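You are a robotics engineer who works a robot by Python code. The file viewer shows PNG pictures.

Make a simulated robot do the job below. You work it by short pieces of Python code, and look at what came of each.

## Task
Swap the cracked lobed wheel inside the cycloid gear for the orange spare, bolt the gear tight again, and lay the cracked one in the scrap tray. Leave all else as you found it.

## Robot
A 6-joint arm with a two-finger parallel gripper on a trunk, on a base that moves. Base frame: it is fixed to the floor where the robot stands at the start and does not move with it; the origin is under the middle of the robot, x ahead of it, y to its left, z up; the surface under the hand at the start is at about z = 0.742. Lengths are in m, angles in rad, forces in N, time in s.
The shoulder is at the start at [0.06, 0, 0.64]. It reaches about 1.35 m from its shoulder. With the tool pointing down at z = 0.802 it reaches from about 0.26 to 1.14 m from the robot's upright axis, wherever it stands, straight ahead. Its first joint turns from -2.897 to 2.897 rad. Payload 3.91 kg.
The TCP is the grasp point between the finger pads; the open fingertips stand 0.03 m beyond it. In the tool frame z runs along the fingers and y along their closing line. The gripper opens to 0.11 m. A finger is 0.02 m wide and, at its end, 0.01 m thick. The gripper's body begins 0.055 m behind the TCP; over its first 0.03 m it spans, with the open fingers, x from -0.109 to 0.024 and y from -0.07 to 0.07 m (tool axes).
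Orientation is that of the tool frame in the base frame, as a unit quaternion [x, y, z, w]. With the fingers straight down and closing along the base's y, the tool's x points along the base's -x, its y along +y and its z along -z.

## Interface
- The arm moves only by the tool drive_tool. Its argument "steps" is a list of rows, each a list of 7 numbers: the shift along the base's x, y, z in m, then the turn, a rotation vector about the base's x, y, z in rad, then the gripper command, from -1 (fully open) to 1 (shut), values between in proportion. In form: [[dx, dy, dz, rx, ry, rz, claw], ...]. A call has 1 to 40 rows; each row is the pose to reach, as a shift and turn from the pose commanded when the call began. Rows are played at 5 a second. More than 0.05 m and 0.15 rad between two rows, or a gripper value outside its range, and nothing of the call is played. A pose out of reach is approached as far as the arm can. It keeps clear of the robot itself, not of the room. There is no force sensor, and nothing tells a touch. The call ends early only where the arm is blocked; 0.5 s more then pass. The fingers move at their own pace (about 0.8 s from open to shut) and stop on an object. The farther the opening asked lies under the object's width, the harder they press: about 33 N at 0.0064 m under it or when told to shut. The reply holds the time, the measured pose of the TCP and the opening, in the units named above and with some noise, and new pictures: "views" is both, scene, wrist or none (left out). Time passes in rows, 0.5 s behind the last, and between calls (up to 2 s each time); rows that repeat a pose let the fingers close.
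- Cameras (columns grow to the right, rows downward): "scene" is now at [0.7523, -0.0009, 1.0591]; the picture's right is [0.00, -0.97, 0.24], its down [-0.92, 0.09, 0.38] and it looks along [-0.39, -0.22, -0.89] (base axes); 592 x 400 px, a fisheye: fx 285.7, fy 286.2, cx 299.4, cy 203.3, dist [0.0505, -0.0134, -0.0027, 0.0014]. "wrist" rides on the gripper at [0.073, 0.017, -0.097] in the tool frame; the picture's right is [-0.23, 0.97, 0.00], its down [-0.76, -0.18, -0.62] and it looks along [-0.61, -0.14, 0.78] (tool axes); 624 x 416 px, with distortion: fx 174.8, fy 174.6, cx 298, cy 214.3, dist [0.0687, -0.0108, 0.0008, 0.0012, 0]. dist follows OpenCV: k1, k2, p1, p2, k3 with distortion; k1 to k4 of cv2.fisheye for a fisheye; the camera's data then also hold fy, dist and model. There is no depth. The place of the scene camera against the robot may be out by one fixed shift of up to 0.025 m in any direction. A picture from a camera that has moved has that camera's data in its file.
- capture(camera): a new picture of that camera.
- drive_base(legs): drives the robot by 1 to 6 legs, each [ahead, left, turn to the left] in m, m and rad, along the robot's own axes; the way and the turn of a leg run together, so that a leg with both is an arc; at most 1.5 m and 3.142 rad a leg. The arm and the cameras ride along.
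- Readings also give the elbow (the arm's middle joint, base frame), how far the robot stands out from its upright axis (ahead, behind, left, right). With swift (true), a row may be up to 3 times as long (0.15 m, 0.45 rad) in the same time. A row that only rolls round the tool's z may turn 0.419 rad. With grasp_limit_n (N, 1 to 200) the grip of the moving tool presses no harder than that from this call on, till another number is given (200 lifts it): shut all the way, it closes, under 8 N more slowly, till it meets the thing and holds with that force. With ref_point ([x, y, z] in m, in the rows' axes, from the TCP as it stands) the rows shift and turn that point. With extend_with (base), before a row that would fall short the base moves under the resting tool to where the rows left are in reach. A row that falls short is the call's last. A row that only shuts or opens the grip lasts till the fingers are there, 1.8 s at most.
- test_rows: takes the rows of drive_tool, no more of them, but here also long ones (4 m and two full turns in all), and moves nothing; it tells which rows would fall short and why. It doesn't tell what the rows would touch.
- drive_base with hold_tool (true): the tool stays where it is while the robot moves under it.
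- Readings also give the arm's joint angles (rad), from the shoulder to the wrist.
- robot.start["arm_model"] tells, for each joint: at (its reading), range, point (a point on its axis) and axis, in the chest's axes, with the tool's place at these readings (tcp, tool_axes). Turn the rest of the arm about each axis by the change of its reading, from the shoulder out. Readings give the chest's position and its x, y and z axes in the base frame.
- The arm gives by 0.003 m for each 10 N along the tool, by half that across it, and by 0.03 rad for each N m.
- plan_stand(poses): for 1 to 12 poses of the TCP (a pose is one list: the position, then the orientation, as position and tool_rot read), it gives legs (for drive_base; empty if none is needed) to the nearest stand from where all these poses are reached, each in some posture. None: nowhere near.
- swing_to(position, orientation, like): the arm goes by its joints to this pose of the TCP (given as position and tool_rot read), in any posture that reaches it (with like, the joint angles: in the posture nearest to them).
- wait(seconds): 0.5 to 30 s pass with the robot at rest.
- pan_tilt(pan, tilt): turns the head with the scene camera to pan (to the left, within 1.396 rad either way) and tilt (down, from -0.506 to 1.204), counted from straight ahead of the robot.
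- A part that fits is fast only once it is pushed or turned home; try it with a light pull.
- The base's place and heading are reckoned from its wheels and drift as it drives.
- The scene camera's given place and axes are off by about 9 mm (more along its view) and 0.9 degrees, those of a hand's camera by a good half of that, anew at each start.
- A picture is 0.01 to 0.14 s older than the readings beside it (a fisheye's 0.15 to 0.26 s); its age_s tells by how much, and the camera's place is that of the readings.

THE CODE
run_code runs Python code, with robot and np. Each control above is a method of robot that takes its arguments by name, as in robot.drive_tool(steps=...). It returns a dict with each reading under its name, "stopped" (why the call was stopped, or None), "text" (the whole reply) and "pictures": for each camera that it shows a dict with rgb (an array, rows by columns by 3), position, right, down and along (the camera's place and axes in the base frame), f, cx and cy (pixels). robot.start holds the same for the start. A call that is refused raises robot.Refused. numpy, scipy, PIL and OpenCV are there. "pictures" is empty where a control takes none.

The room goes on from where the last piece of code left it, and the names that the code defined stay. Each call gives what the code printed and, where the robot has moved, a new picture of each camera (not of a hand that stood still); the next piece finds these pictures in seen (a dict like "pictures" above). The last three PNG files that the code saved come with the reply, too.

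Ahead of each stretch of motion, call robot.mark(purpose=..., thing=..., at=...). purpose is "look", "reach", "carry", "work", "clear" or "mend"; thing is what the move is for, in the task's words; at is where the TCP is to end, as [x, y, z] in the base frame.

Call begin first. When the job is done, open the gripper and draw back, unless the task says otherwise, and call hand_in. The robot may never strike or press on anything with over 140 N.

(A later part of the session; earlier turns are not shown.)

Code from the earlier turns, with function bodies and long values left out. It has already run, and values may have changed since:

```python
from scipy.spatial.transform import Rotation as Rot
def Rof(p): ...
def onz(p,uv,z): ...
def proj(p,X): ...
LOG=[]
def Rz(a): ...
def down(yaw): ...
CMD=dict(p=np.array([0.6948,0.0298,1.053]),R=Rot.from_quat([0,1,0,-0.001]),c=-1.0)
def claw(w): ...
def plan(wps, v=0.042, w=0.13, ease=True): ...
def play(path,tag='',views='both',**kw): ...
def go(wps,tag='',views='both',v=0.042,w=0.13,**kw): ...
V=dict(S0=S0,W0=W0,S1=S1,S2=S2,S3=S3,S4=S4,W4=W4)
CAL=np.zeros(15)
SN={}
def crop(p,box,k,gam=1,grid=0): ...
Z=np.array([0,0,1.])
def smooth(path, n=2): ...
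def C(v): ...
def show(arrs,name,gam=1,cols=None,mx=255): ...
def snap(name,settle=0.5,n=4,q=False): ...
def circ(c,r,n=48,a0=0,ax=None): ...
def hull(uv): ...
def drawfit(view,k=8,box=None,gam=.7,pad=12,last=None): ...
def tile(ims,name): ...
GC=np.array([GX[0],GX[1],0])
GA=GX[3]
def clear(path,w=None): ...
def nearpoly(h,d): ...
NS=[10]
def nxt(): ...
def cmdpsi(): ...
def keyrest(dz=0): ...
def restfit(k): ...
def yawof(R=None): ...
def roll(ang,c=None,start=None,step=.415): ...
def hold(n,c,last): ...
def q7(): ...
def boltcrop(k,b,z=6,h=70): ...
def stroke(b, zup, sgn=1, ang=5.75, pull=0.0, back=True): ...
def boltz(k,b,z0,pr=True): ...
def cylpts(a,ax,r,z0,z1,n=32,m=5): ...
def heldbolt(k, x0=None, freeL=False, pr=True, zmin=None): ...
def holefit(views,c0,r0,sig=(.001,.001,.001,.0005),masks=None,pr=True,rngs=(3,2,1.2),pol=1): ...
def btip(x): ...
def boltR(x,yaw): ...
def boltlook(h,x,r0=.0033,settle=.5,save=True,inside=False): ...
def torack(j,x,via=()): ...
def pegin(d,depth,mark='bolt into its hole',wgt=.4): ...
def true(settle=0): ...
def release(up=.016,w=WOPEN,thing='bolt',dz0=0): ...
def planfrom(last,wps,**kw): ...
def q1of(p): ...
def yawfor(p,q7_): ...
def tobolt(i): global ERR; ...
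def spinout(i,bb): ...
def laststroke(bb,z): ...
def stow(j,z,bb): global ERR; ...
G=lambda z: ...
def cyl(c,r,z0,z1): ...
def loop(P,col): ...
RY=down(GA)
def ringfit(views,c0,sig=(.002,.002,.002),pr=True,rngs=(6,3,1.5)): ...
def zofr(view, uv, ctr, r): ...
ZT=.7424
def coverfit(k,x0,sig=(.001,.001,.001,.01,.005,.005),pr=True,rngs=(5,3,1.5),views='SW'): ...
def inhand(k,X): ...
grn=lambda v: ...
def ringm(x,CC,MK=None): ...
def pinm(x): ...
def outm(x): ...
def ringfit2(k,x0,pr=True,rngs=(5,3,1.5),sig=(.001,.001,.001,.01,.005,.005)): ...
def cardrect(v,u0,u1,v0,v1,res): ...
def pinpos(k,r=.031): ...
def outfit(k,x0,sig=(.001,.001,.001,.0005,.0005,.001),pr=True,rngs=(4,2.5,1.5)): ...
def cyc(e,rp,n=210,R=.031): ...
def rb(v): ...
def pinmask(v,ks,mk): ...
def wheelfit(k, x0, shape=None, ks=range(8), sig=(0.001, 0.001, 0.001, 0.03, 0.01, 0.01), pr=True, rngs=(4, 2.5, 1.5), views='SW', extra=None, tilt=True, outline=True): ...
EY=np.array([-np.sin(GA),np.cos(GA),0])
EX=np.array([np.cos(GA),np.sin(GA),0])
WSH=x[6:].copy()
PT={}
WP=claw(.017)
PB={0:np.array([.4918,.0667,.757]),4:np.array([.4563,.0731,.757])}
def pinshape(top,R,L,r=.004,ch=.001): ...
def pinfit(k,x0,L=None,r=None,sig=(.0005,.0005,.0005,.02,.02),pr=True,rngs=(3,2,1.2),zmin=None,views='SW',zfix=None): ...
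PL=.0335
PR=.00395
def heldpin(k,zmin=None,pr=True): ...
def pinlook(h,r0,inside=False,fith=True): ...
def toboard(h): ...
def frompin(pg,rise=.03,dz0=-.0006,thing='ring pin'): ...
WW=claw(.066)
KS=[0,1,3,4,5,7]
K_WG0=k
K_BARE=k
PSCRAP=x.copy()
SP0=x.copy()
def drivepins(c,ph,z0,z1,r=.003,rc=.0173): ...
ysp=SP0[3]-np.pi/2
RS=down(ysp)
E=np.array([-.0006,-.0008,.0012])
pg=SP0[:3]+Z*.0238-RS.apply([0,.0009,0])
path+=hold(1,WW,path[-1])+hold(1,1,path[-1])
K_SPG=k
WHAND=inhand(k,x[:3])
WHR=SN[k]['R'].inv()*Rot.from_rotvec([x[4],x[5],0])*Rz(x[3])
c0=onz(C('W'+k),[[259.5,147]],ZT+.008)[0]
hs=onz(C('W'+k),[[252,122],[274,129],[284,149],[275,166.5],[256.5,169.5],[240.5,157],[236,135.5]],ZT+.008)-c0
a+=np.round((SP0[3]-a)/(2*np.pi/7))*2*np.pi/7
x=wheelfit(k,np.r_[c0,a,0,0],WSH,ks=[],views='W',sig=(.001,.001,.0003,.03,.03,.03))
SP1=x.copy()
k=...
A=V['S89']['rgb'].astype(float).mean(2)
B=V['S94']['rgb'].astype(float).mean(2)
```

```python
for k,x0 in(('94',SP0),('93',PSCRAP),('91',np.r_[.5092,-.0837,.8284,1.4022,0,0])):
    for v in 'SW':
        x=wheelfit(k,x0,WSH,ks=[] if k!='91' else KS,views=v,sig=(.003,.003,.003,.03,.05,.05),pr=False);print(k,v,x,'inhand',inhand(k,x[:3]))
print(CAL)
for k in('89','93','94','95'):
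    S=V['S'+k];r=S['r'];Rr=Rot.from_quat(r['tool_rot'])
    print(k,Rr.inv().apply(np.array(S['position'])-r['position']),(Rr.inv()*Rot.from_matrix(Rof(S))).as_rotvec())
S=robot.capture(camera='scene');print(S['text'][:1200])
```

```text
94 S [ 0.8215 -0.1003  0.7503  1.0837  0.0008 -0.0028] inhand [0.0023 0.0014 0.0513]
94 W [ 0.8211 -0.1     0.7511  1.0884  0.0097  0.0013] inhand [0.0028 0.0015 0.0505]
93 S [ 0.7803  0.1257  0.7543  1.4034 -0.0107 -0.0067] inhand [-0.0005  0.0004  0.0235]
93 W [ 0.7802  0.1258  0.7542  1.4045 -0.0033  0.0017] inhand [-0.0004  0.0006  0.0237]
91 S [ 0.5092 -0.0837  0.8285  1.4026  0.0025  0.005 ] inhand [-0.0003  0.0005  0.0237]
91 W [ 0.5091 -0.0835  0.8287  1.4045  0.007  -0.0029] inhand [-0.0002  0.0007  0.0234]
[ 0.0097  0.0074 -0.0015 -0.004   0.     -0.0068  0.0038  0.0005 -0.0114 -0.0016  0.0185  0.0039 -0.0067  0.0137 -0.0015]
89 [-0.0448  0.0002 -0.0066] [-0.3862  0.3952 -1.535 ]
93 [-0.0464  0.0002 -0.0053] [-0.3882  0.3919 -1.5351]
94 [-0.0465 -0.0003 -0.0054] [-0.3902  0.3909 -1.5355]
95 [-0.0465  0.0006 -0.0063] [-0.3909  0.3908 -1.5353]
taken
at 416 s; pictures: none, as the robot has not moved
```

```python
ysp=SP1[3]-np.pi/2;RS=down(ysp)
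pg=np.r_[SP1[:2],.7503+.0236]-RS.apply([0,.0009,0])
robot.mark(purpose='mend',thing='orange spare wheel',at=list(pg))
p0=CMD['p'].copy()
path=plan([(p0+Z*.009,None,1,.005),(p0+Z*.02,None,1,.012),(pg+Z*.022-E+[.012,0,0],RS,WW,.012),(pg+Z*.015-E,RS,WW,.012)]);path+=hold(1,WW,path[-1]);clear(path)
r=play(path,'over spare again',views=None)
k=nxt();snap(k,.5)
x=wheelfit(k,np.r_[SP1[:2],.7503,SP1[3],0,0],WSH,ks=[],rngs=(6,4,2.5,1.5));print('in hand',inhand(k,x[:3]),np.degrees(x[3]-ysp));SP2=x.copy()
tile([drawfit('S'+k,3),drawfit('W'+k,9)],'a.png')
```

```text
{('fingers', 'table'): 5}
120 over spare again t 417.4 pos [0.7845, -0.0994, 0.7903] rot [0.149, 0.989, 0.0, -0.002] w 0.066 stopped None
   err [-0.0021 -0.0006  0.0026] [0.0006 0.004  0.0009] q [0.136, 0.291, 0.0, 1.728, -0.002, 1.119, 0.164]
96 t 417.9 true [ 0.7856 -0.0991  0.7896] err mm [-0.98 -0.28  1.93] mrad [-0.3  2.4  0.6] w 0.066 [0.136, 0.291, 0.0, 1.728, -0.002, 1.121, 0.164]
n [445, 72, 65, 65, 74, 70, 60, 77, 107, 128, 23, 25, 24, 22, 20, 14, 20, 41] med 0.3512750427846219 
 x [ 0.7864 -0.0984  0.7502  1.2716  0.0056 -0.0019] 
 sd [0.0097 0.0077 0.0151 0.4841 0.6037 0.6348]
in hand [-0.0007  0.001   0.0394] 90.04016336024765
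at 418 s; pictures: scene, wrist, a.png
```

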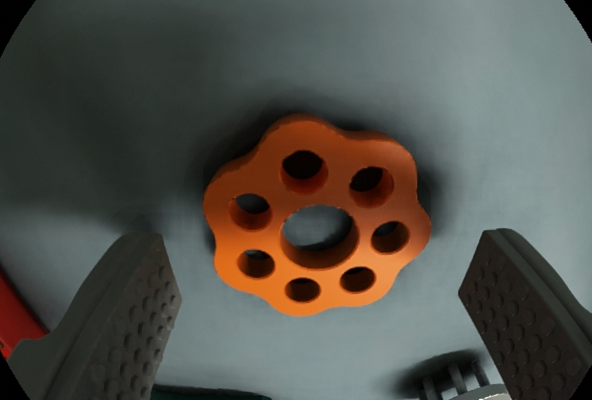

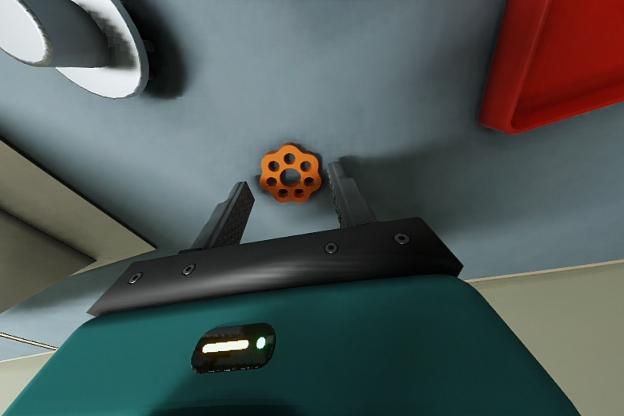

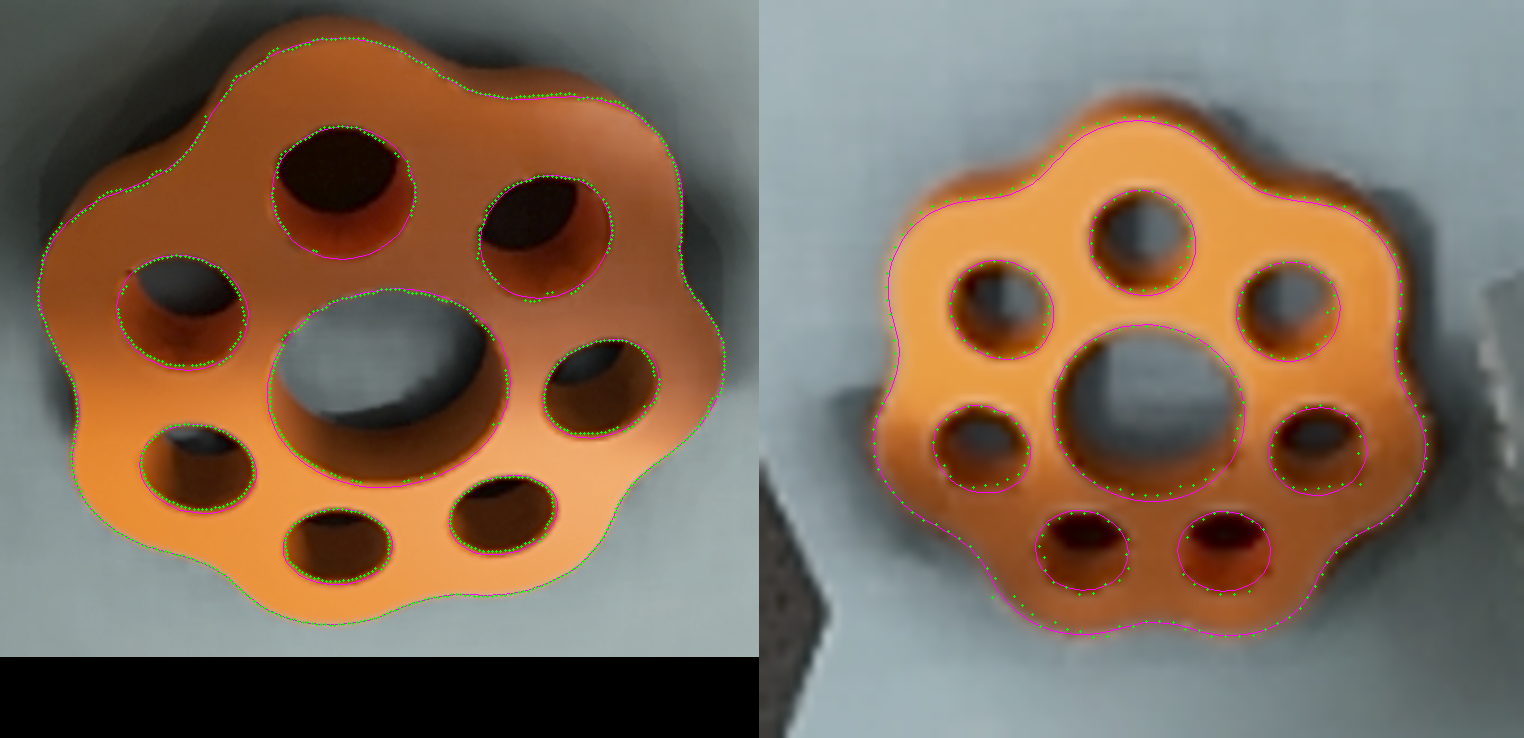

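```python
E=np.array([-.0008,-.0005,.0015]);ysp=SP2[3]-np.pi/2;RS=down(ysp)
pg=SP2[:3]+Z*.0231-RS.apply([0,.0007,0])
robot.mark(purpose='mend',thing='orange spare wheel',at=list(pg))
r=go([(pg+Z*.006-E,RS,claw(.062),.01),(pg-E,RS,claw(.062),.003)],'down round spare',views=None)
k=nxt();snap(k,.5)
x=wheelfit(k,SP2,WSH,ks=[]);print('in hand',inhand(k,x[:3]),np.degrees(x[3]-ysp))
tile([crop(V['S'+k],(100,120,540,390),2.5,.6),crop(V['W'+k],(220,130,370,230),6,.7)],'a.png')
```

```text
121 down round spare t 419.0 pos [0.7863, -0.0978, 0.7726] rot [0.149, 0.989, 0.001, -0.003] w 0.0616 stopped None
   err [-0.0007  0.0008  0.0008] [0.0029 0.0056 0.0001] q [0.134, 0.304, 0.0, 1.744, -0.002, 1.094, 0.164]
97 t 419.5 true [ 0.7865 -0.0987  0.7732] err mm [-0.53 -0.13  1.39] mrad [ 0.1  3.4 -0.1] w 0.0616 [0.134, 0.304, 0.0, 1.744, -0.002, 1.094, 0.164]
n [496, 56, 55, 59, 80, 43, 62, 44, 101, 136, 24, 27, 25, 20, 21, 16, 22, 44] med 0.2795316904570632 
 x [ 0.7865 -0.0984  0.7502  1.2737  0.005   0.0018] 
 sd [0.0082 0.0062 0.0086 0.385  0.4033 0.3738]
in hand [0.     0.0003 0.023 ] 90.11996243548249
at 420 s; pictures: scene, wrist, a.png
```

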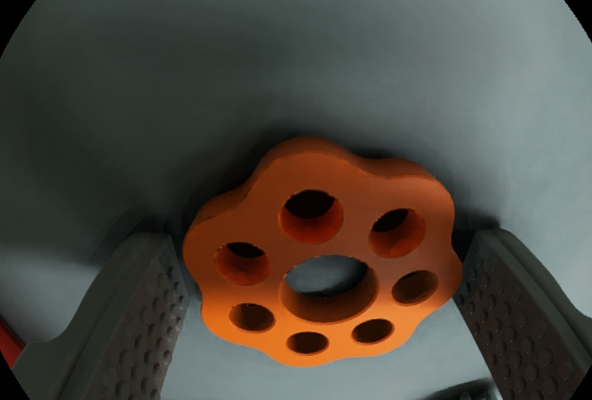

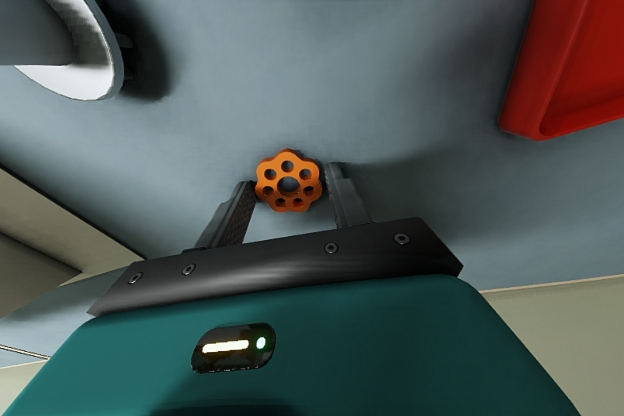

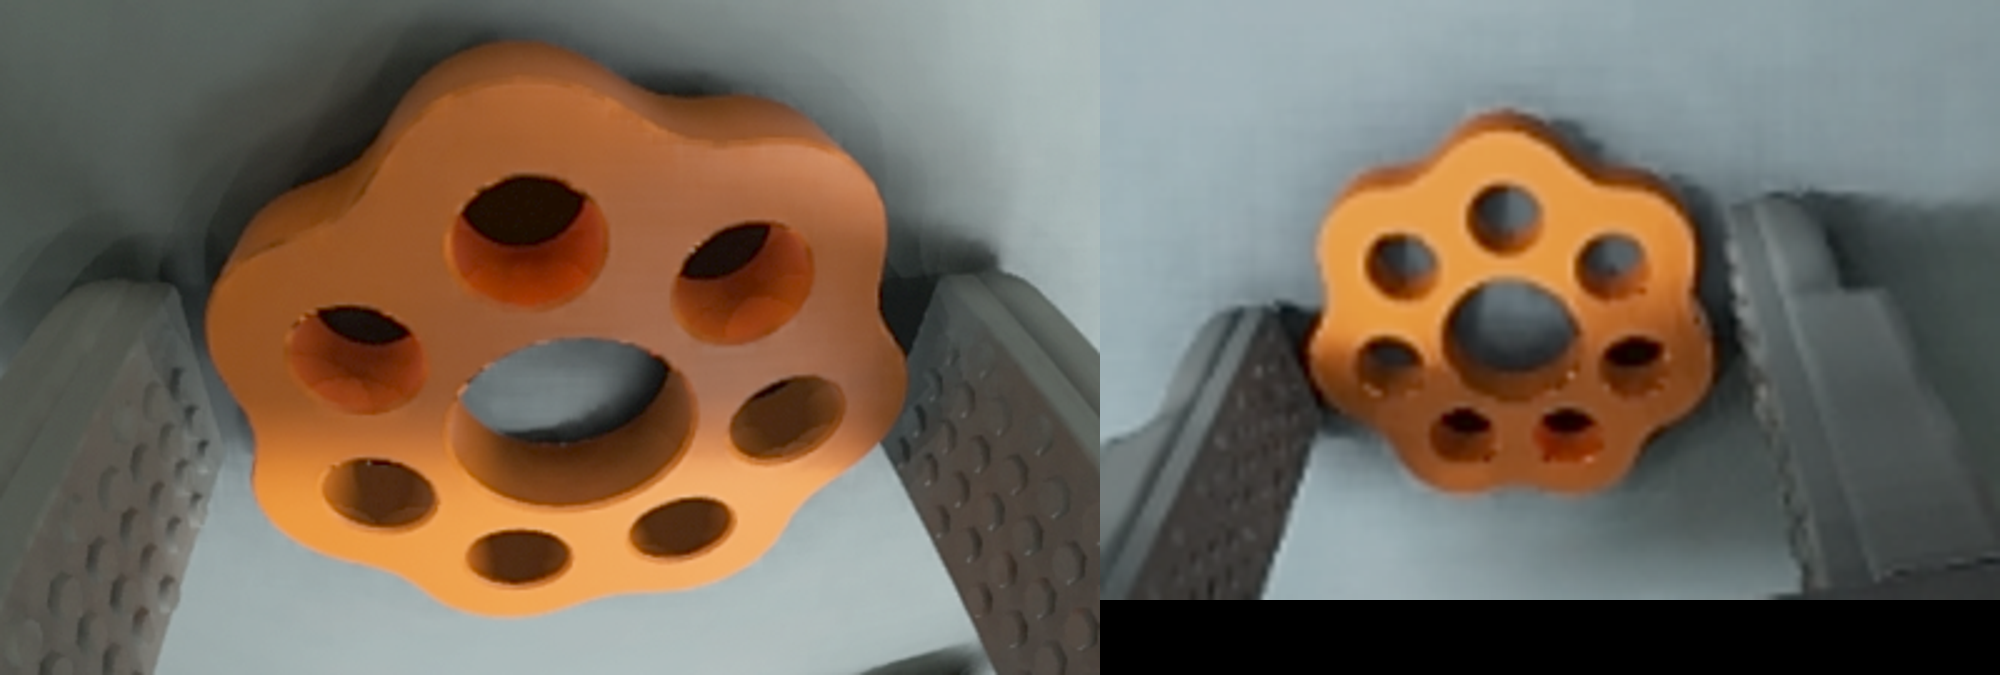

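```python
p0=CMD['p'].copy()
r=play([(p0,RS,claw(.0575)),(p0,RS,claw(.053)),(p0,RS,1)],'grip spare',views=None,grasp_limit_n=18)
k=nxt();snap(k,.5);K_SPG=k
x=wheelfit(k,SP2,WSH,ks=[]);WHAND=inhand(k,x[:3]);WHR=SN[k]['R'].inv()*Rot.from_rotvec([x[4],x[5],0])*Rz(x[3])
print('in hand',WHAND,(RY*WHR*Rz(-GA-np.pi/2)).as_rotvec())
```

```text
122 grip spare t 420.8 pos [0.7861, -0.0983, 0.7727] rot [0.149, 0.989, -0.001, 0.0] w 0.0535 stopped None
   err [-0.0009  0.0003  0.0009] [-0.002   0.0003  0.0001] q [0.134, 0.302, 0.0, 1.745, -0.002, 1.089, 0.164]
98 t 421.3 true [ 0.7865 -0.0991  0.7731] err mm [-0.51 -0.53  1.3 ] mrad [-0.9 -0.7 -0.2] w 0.0535 [0.136, 0.302, 0.0, 1.745, -0.002, 1.089, 0.164]
n [464, 59, 56, 55, 64, 43, 58, 43, 104, 122, 25, 27, 25, 19, 21, 16, 22, 46] med 0.3292060637084731 
 x [ 0.7871 -0.0987  0.7503  1.2728  0.0085  0.0032] 
 sd [0.0088 0.0063 0.0102 0.4007 0.3943 0.4322]
in hand [-0.0004  0.0005  0.0228] [0.0088 0.0051 0.0014]
at 421 s; pictures: scene, wrist
```

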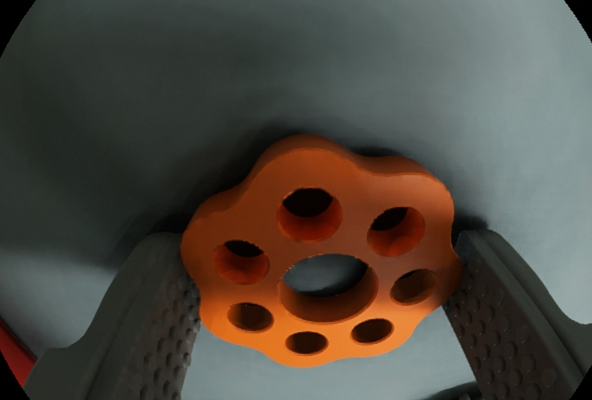

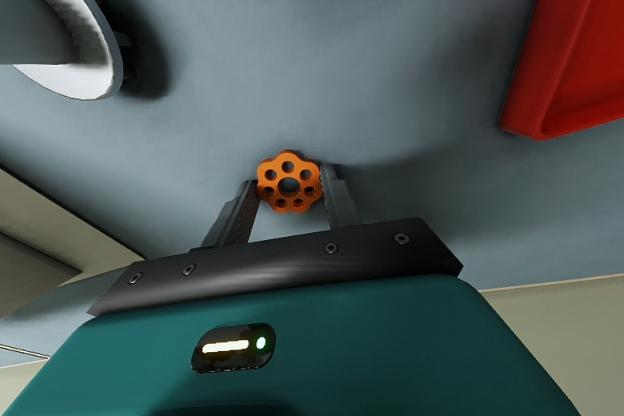

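```python
k=K_BARE
_rb=rb
rb=lambda v:V[v]['rgb'].astype(float)[...,2]-.7*V[v]['rgb'].astype(float)[...,0]
cw=C('W'+k);Hc=hull(proj(cw,np.vstack([circ(G(.8245)+EY*.0012,.0095),circ(G(.8155),.0135)])))
BLU=wheelfit(k,np.r_[G(.8135)-EY*.0013,GA+np.pi/2,0,0],WSH,ks=KS,views='W',sig=(.001,.001,.0005,.03,.01,.01),tilt=False,extra={'W'+k:nearpoly(Hc,1)})
print('blue rel',Rz(-GA).apply(BLU[:3]-GC)*1e3,np.degrees(BLU[3]-GA));a=drawfit('W'+k,12);rb=_rb
k0=K_WG0
CAM=holefit(['S'+k0,'W'+k0,'S79','W79','S86','W86'],G(.8242)+EY*.0013,.0083,pol=-1,rngs=(1.5,1));print(Rz(-GA).apply(CAM[:3]-GC)*1e3)
tile([a,drawfit('S'+k0,6)],'a.png')
WT=np.r_[G(.8243)+EY*.0012+EX*.0001]
def wheelpose(z,c=None,yaw=GA+np.pi/2):
    R=down(yaw-np.pi/2-(RY*WHR*Rz(-GA-np.pi/2)).as_rotvec()[2]);return np.r_[(WT if c is None else c)[:2],z]-R.apply(WHAND),R
ERR=np.array([-.0011,.0002,.0012])
pt,Rt=wheelpose(.842);p0=CMD['p'].copy()
robot.mark(purpose='carry',thing='orange spare wheel',at=list(wheelpose(.8243)[0]))
path=plan([(p0+Z*.012,None,1,.006)])
path+=planfrom(path[-1],[(p0+[-.005,.003,.06],None,1,.025),([.71,-.085,.885],Rt,1,.04),(pt+[.04,0,.03],Rt,1,.042),(pt+Z*.012-ERR,Rt,1,.025)])
path=path[:2]+smooth(path,2)[2:];path+=planfrom(path[-1],[(pt-ERR,Rt,1,.006)]);clear(path,.054)
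r=play(path,'spare to gear',views=None)
k=nxt();snap(k,.5)
def wheellook(k,z=None):
    global WHAND,WHR
    R=SN[k]['R']*WHR;a=R.apply(Z);ex=R.apply([1,0,0])
    x=wheelfit(k,np.r_[SN[k]['p']+SN[k]['R'].apply(WHAND),np.arctan2(ex[1],ex[0]),-a[1],a[0]],WSH,ks=KS if SN[k]['p'][2]<.853 else [],pr=False)
    WHAND=inhand(k,x[:3]);WHR=SN[k]['R'].inv()*Rot.from_rotvec([x[4],x[5],0])*Rz(x[3])
    print('  wheel rel',(Rz(-GA).apply(x[:3]-GC)*1e3).round(2),'yaw',np.degrees(x[3]-GA).round(2),'tilt',(x[4:]*1e3).round(1),'in hand',(WHAND*1e3).round(2));return x
x=wheellook(k)
tile([drawfit('S'+k,3,(130,60,530,390)),drawfit('W'+k,8,(240,120,340,230))],'b.png')
```

```text
n [37, 15, 17, 18, 14, 12, 11, 12, 0] med 0.23140401976001324 
 x [ 0.5083 -0.0875  0.8102  1.3993  0.      0.    ] 
 sd [ 0.0795  0.2735  0.4791  3.0339 10.     10.    ]
blue rel [  0.3362  -2.9259 810.1673] 90.06537438318317
  hole [ 0.5089 -0.083   0.8245  0.0083] shift [0.24 0.3  0.29] sd [0.02 0.01 0.02 0.01] [222, 43, 130, 38, 101, 47]
[  0.1842   1.6328 824.4941]
{('fingers', 'gear'): 26, ('fingers', 'hub'): 10, ('fingers', 'table'): 6, ('fingers', 'pins'): 3}
123 spare to gear t 424.7 pos [0.5074, -0.0846, 0.8649] rot [0.089, 0.996, 0.001, 0.0] w 0.0535 stopped None
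   err [-0.002  -0.0005  0.0013] [ 0.002  -0.0002 -0.0041] q [0.187, -0.199, 0.0, 2.147, 0.0, 1.194, -0.009]
99 t 425.2 true [ 0.5088 -0.0843  0.8649] err mm [-0.59 -0.21  1.33] mrad [ 1.3  2.2 -4.4] w 0.0535 [0.187, -0.199, 0.0, 2.147, 0.0, 1.194, -0.009]
  wheel rel [  0.61   0.9  842.23] yaw 89.6 tilt [8.1 5. ] in hand [-0.37  0.54 22.71]
at 425 s; pictures: scene, wrist, a.png, b.png
```

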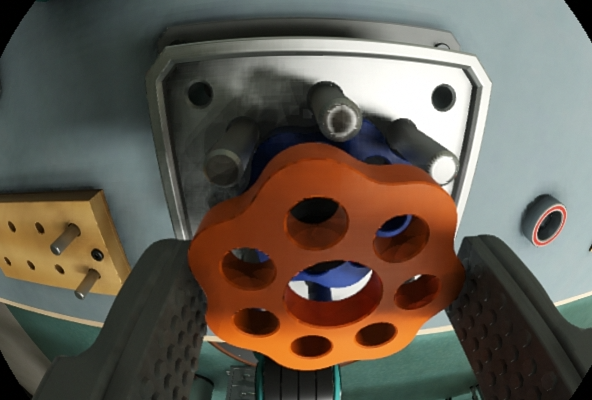

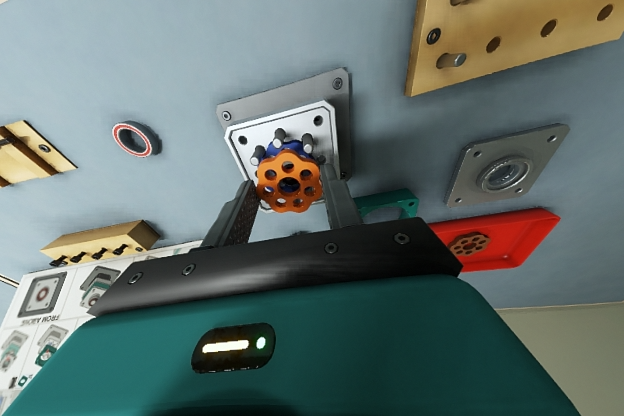

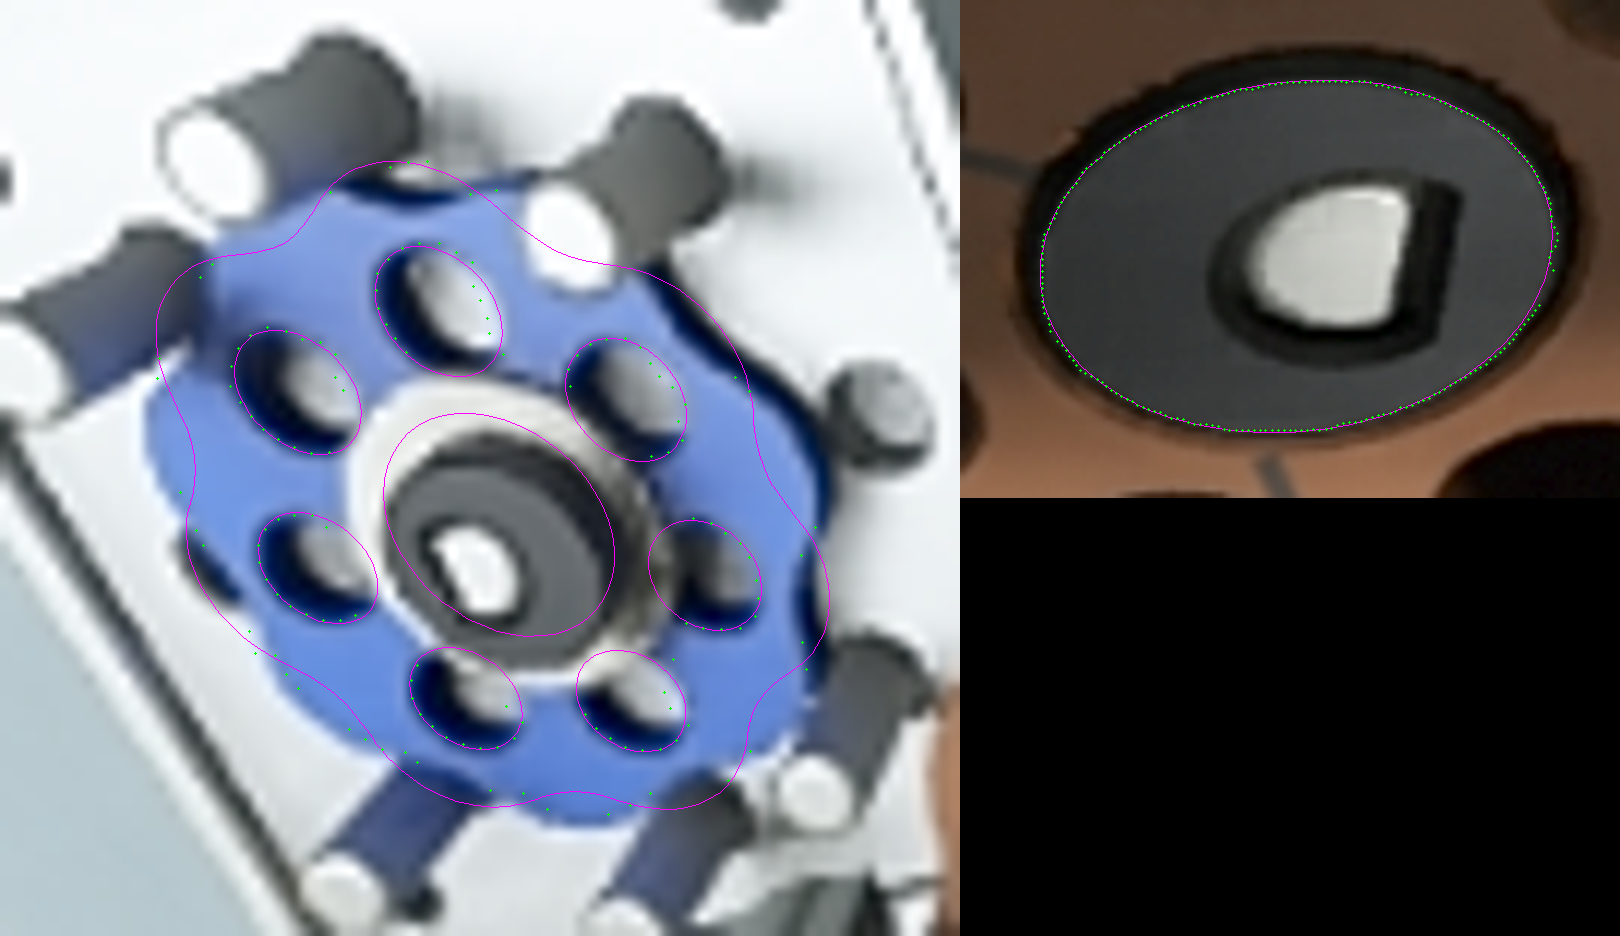

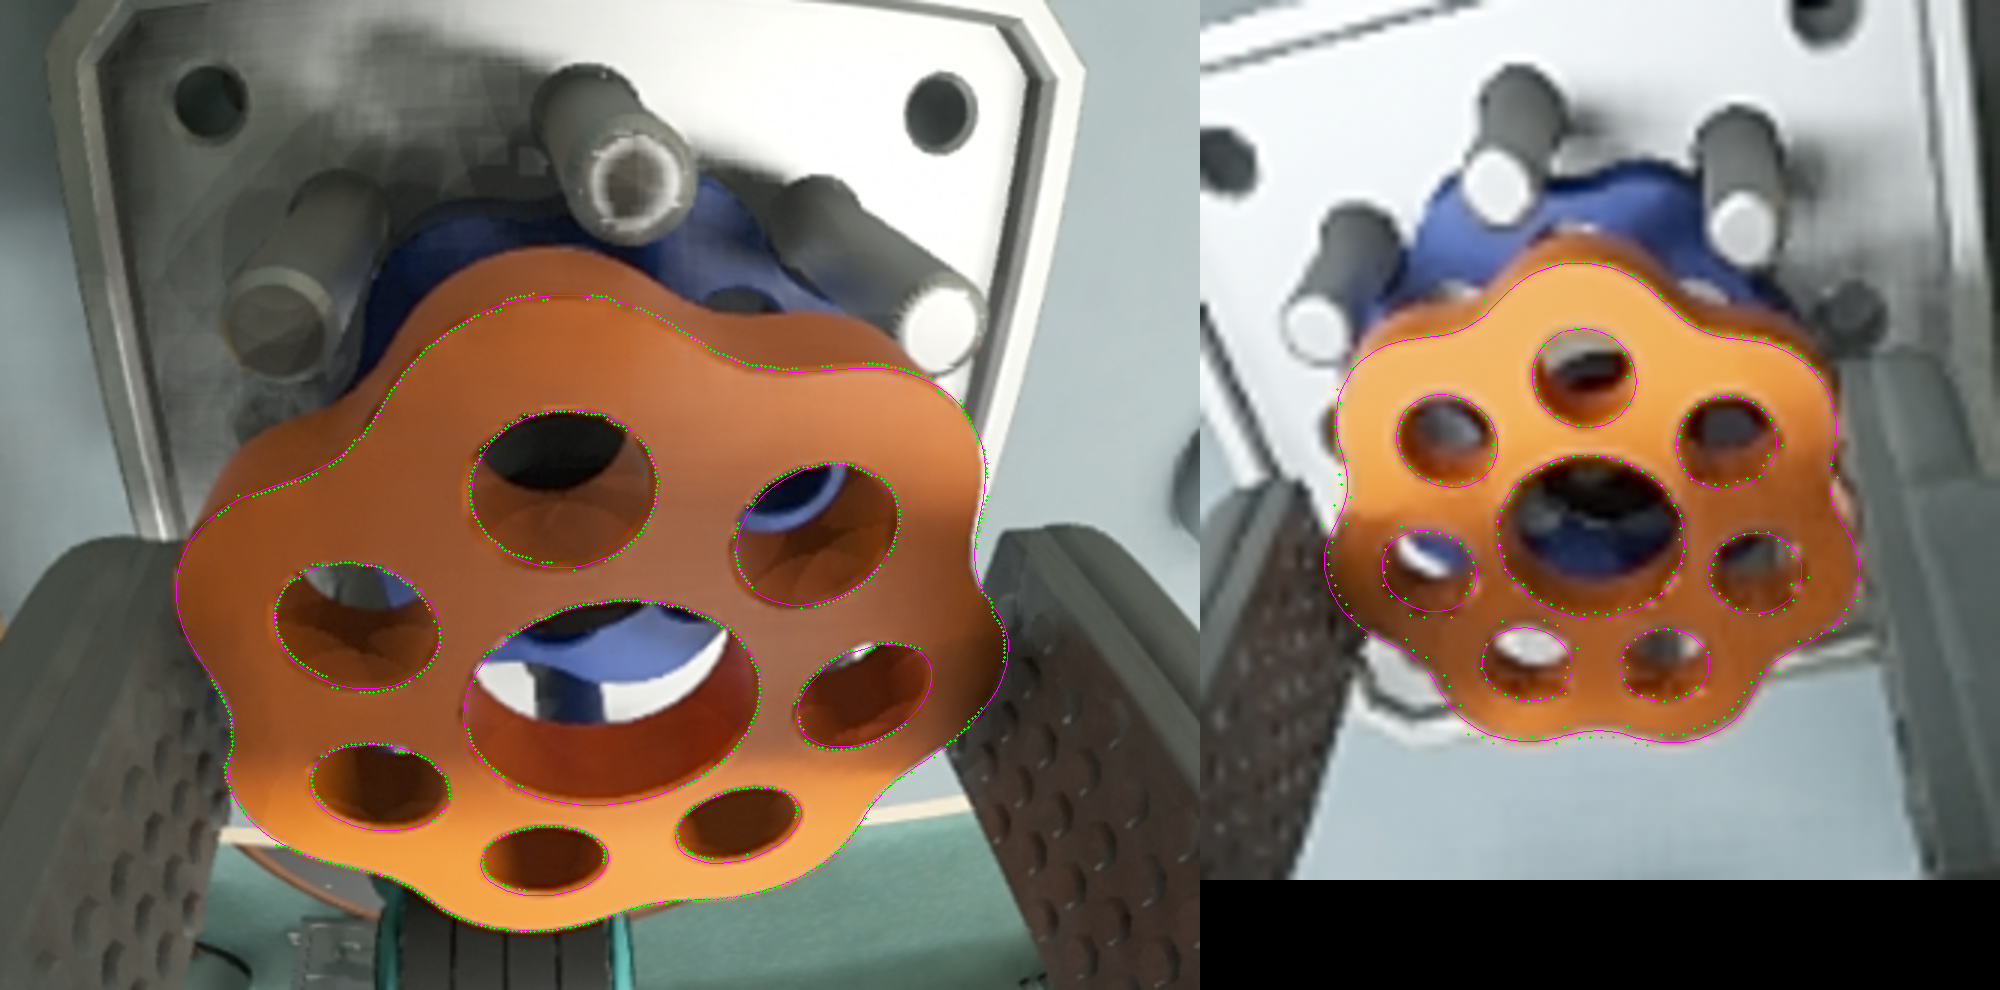

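```python
WT=G(.8243)+EY*.00145+EX*.00015
def wheelstep(x,z,v,wgt=.4,ynew=True):
    k=str(NS[0]);e=SN[k]['p']-CMD['p'];c=np.r_[WT[:2],z]-x[:3]+wgt*(e-ERR);R=Rz((GA+np.pi/2-x[3])*.8)*CMD['R'];p1=CMD['p']+c
    go([(np.r_[p1[:2],CMD['p'][2]-.001],R,None,.003),(p1,R,None,v)],'lower spare',views=None)
    k=nxt();snap(k,.5);return wheellook(k)
x=wheelstep(x,.8337,.0025)
k=str(NS[0]);tile([drawfit('S'+k,2.6,(130,60,530,390)),drawfit('W'+k,7.5,(240,120,340,230))],'b.png')
```

```text
124 lower spare t 426.6 pos [0.5076, -0.0843, 0.8553] rot [0.085, 0.996, 0.0, -0.002] w 0.0535 stopped None
   err [-0.0016 -0.0007  0.0002] [ 0.0003  0.004  -0.0017] q [0.187, -0.194, 0.0, 2.159, 0.0, 1.178, -0.017]
100 t 427.1 true [ 0.5082 -0.0843  0.8565] err mm [-1.02 -0.65  1.36] mrad [ 1.4  3.3 -1.2] w 0.0535 [0.187, -0.194, 0.0, 2.159, 0.0, 1.178, -0.017]
  wheel rel [  0.03   0.85 833.75] yaw 90.08 tilt [8.4 8.8] in hand [-0.4   0.58 22.75]
at 427 s; pictures: scene, wrist, b.png
```

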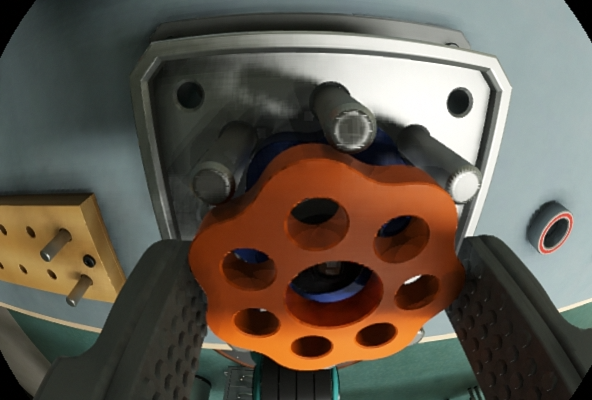

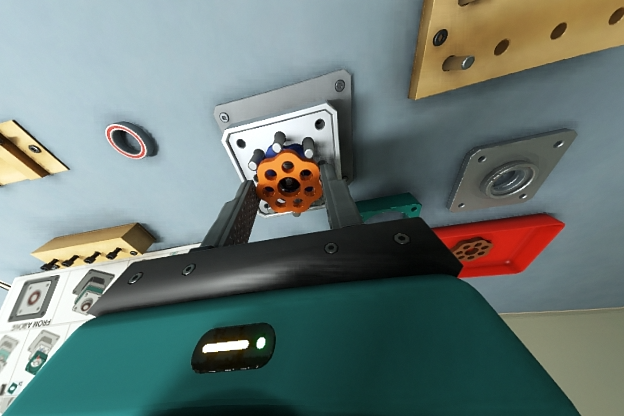

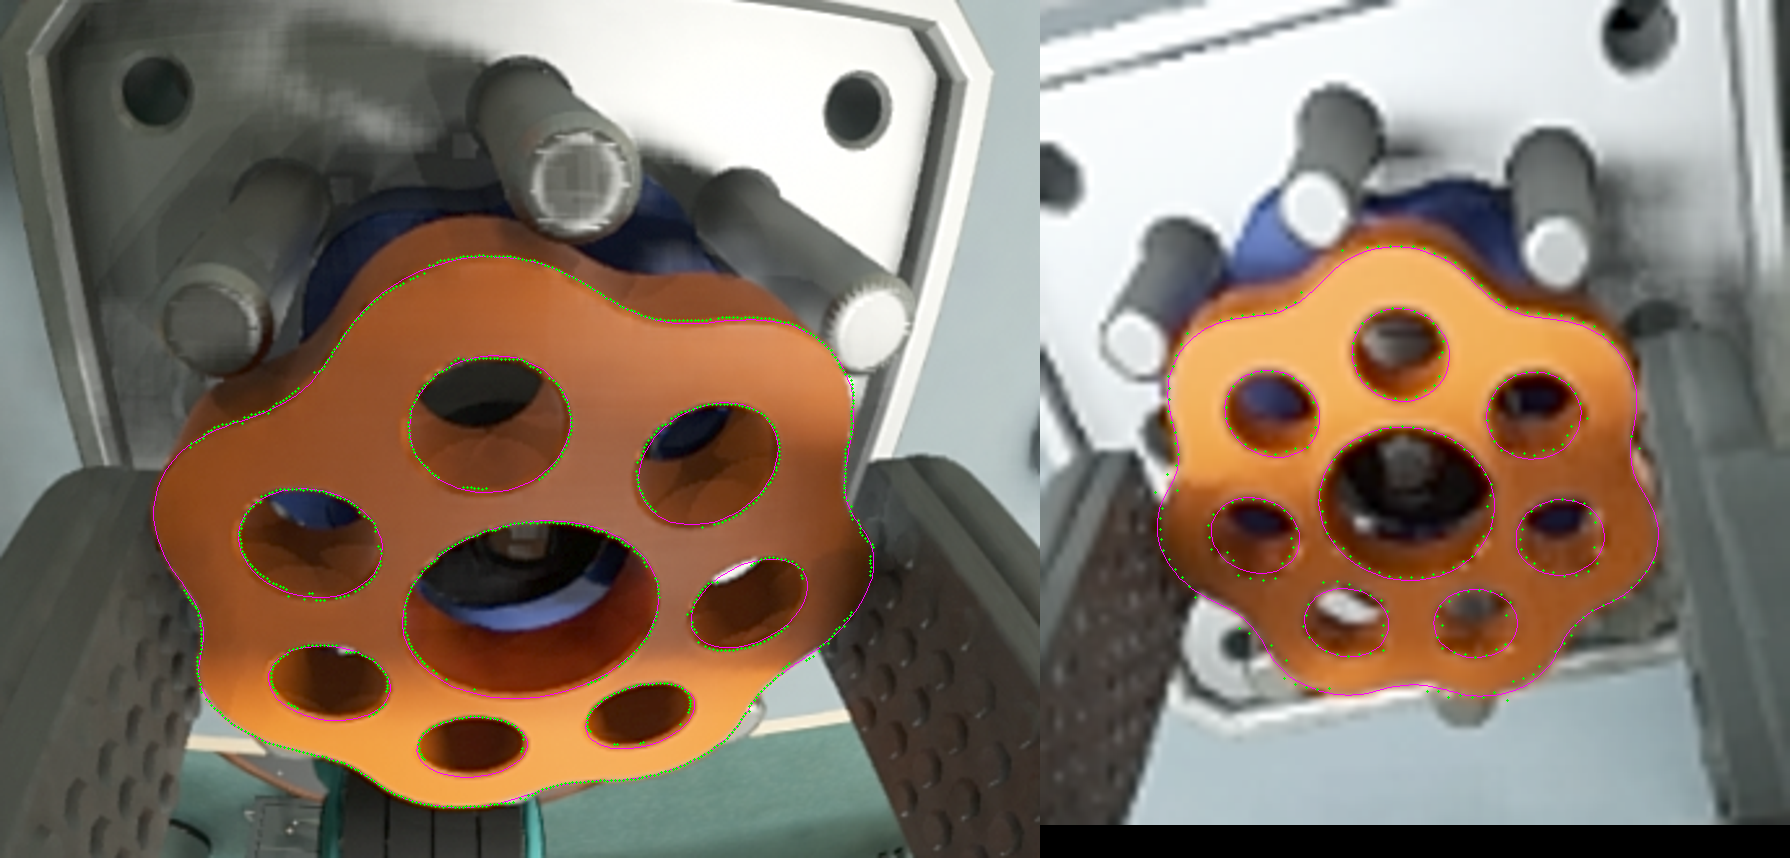

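```python
x=wheelstep(x,.8232,.0016,wgt=.15)
k=str(NS[0]);tile([drawfit('S'+k,2.6,(130,60,530,390)),drawfit('W'+k,7.5,(240,120,340,230))],'b.png')
```

```text
125 lower spare t 428.7 pos [0.5086, -0.0822, 0.8469] rot [0.085, 0.996, 0.0, -0.001] w 0.0535 stopped None
   err [-0.0008  0.001   0.0023] [ 0.0002  0.002  -0.0005] q [0.183, -0.188, 0.0, 2.171, 0.0, 1.159, -0.014]
101 t 429.2 true [ 0.5091 -0.0834  0.8472] err mm [-0.35 -0.2   2.62] mrad [0.6 2.  0.1] w 0.0535 [0.183, -0.188, 0.0, 2.171, 0.0, 1.157, -0.014]
  wheel rel [  0.7    1.88 824.46] yaw 90.16 tilt [8.2 5.5] in hand [-0.3   0.58 22.77]
at 429 s; pictures: scene, wrist, b.png
```

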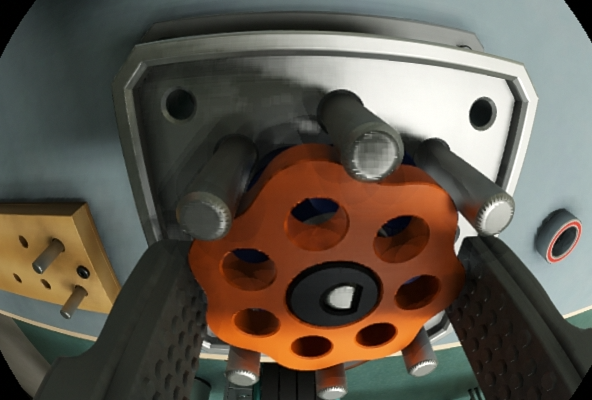

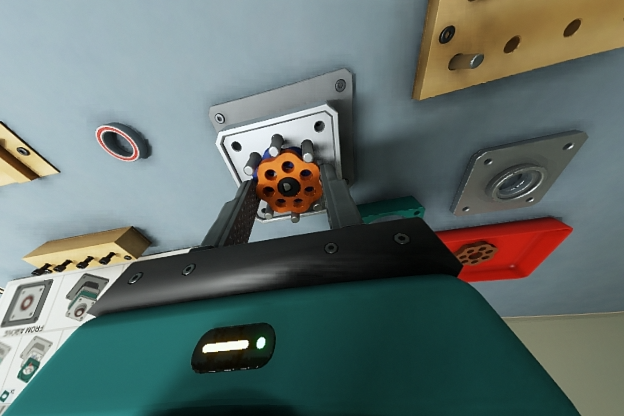

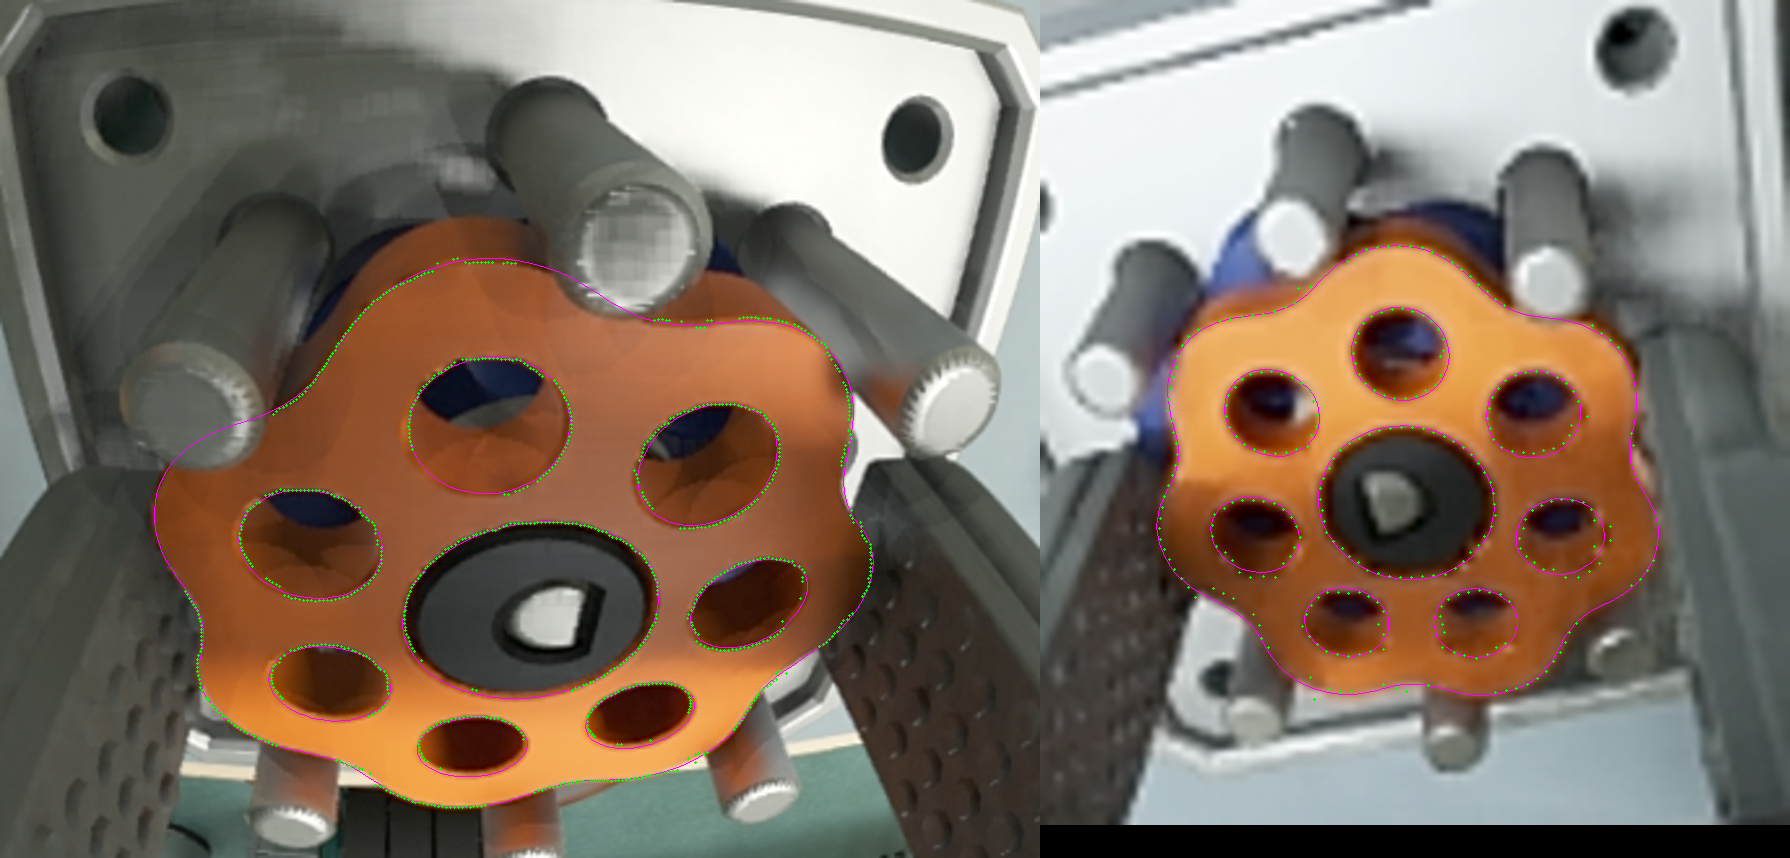

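```python
for i in (0,4):
    t=holefit(['S101','W101','S99','W99','W92','S92'],PB[i]+Z*.0245,.003,pol=-1,rngs=(2,1.5,1),pr=True);PT['b%d'%i]=t[:3]
t=holefit(['S88','S87'],PB[0]+Z*.0245,.003,pol=-1,rngs=(5,3,1.5),pr=True)
p0=CMD['p']+Z*.0009-EX*.0004-EY*.0004;R0_=CMD['R']
robot.mark(purpose='clear',thing='orange spare wheel',at=list(p0+Z*.03))
r=play([(p0,R0_,1),(p0,R0_,1),(p0,R0_,claw(.057)),(p0,R0_,claw(.063)),(p0+Z*.005,R0_,claw(.063)),(p0+Z*.024,R0_,claw(.063))],'release spare',views=None)
k=nxt();snap(k,.5);K_NEW=k
x=wheelfit(k,np.r_[WT,GA+np.pi/2,0,0],WSH,ks=KS);print('rel',Rz(-GA).apply(x[:3]-GC)*1e3,np.degrees(x[3]-GA));WN=x.copy()
ph=PB[4]+Z*(.0245+.0255+.012)
robot.mark(purpose='reach',thing='opposite ring pin in the pin board',at=list(ph-Z*.012))
path=smooth(plan([(G(.888)+EY*.035-EX*.012,RY,claw(.05)),(G(.884)+EY*.10-EX*.06,RY,claw(.025)),(ph+[0,-.006,.025],RY,WP),(ph-ERR,RY,WP,.02)],v=.04),2);clear(path)
r=play(path,'to board pin',views=None)
k=nxt();snap(k,.5)
x=pinfit(k,np.r_[PB[4]+Z*.0245,0,0],PL,PR,zmin=.760,sig=(.001,.001,.001,.03,.03),rngs=(4,2.5,1.5));PBX=x.copy()
tile([drawfit('S'+k,6,(270,130,390,290)),drawfit('W'+k,16,(265,140,325,200))],'a.png')
```

```text
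hole [0.4917 0.0651 0.7835 0.003 ] shift [-0.45 -1.36  1.23] sd [0.06 0.09 0.11 0.05] [6, 4, 7, 0, 27, 0]
  hole [0.4547 0.0755 0.7813 0.0037] shift [-1.78  3.12 -1.03] sd [0.76 1.07 0.36 0.88] [8, 0, 8, 0, 0, 4]
  hole [0.492  0.0663 0.7799 0.0027] shift [-0.14 -0.23 -2.39] sd [0.04 0.05 0.32 0.02] [100, 85]
126 release spare t 431.2 pos [0.5089, -0.0833, 0.8705] rot [0.085, 0.996, 0.0, 0.001] w 0.0633 stopped None
   err [-0.0001  0.0002  0.001 ] [-0.0002 -0.002  -0.0005] q [0.185, -0.202, 0.0, 2.14, 0.0, 1.201, -0.016]
102 t 431.7 true [ 0.5091 -0.0837  0.8706] err mm [ 0.13 -0.19  1.08] mrad [ 0.3 -1.   0.2] w 0.0633 [0.185, -0.202, 0.0, 2.14, 0.0, 1.201, -0.016]
n [343, 63, 57, 61, 68, 76, 76, 78, 139, 93, 20, 23, 23, 20, 18, 17, 19, 42] med 0.37599642038504744 
 x [ 0.5094 -0.0827  0.8243  1.4024  0.0028 -0.0005] 
 sd [0.0125 0.0084 0.0224 0.5981 0.9292 0.8423]
rel [  0.6191   2.0292 824.3005] 90.24319421800693
{('fingers', 'hub'): 24, ('fingers', 'pins'): 18, ('fingers', 'p0'): 22, ('fingers', 'p4'): 7}
127 to board pin t 434.5 pos [0.4541, 0.0717, 0.8186] rot [0.085, 0.996, -0.001, 0.0] w 0.017 stopped None
   err [-0.0034 -0.0005 -0.    ] [-0.002   0.0002  0.0024] q [-0.182, -0.265, 0.0, 2.292, -0.003, 1.117, 0.353]
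103 t 435.0 true [0.4564 0.072  0.8186] err mm [-1.13 -0.25  0.01] mrad [-2.   2.   1.3] w 0.017 [-0.182, -0.265, 0.0, 2.292, -0.003, 1.115, 0.354]
n [134, 23, 16] med 0.27098629389280393 
 x [ 0.4558  0.0726  0.7804 -0.0146 -0.2294] 
 sd [0.0973 0.0205 0.1178 3.0398 7.6838]
at 435 s; pictures: scene, wrist, a.png
```

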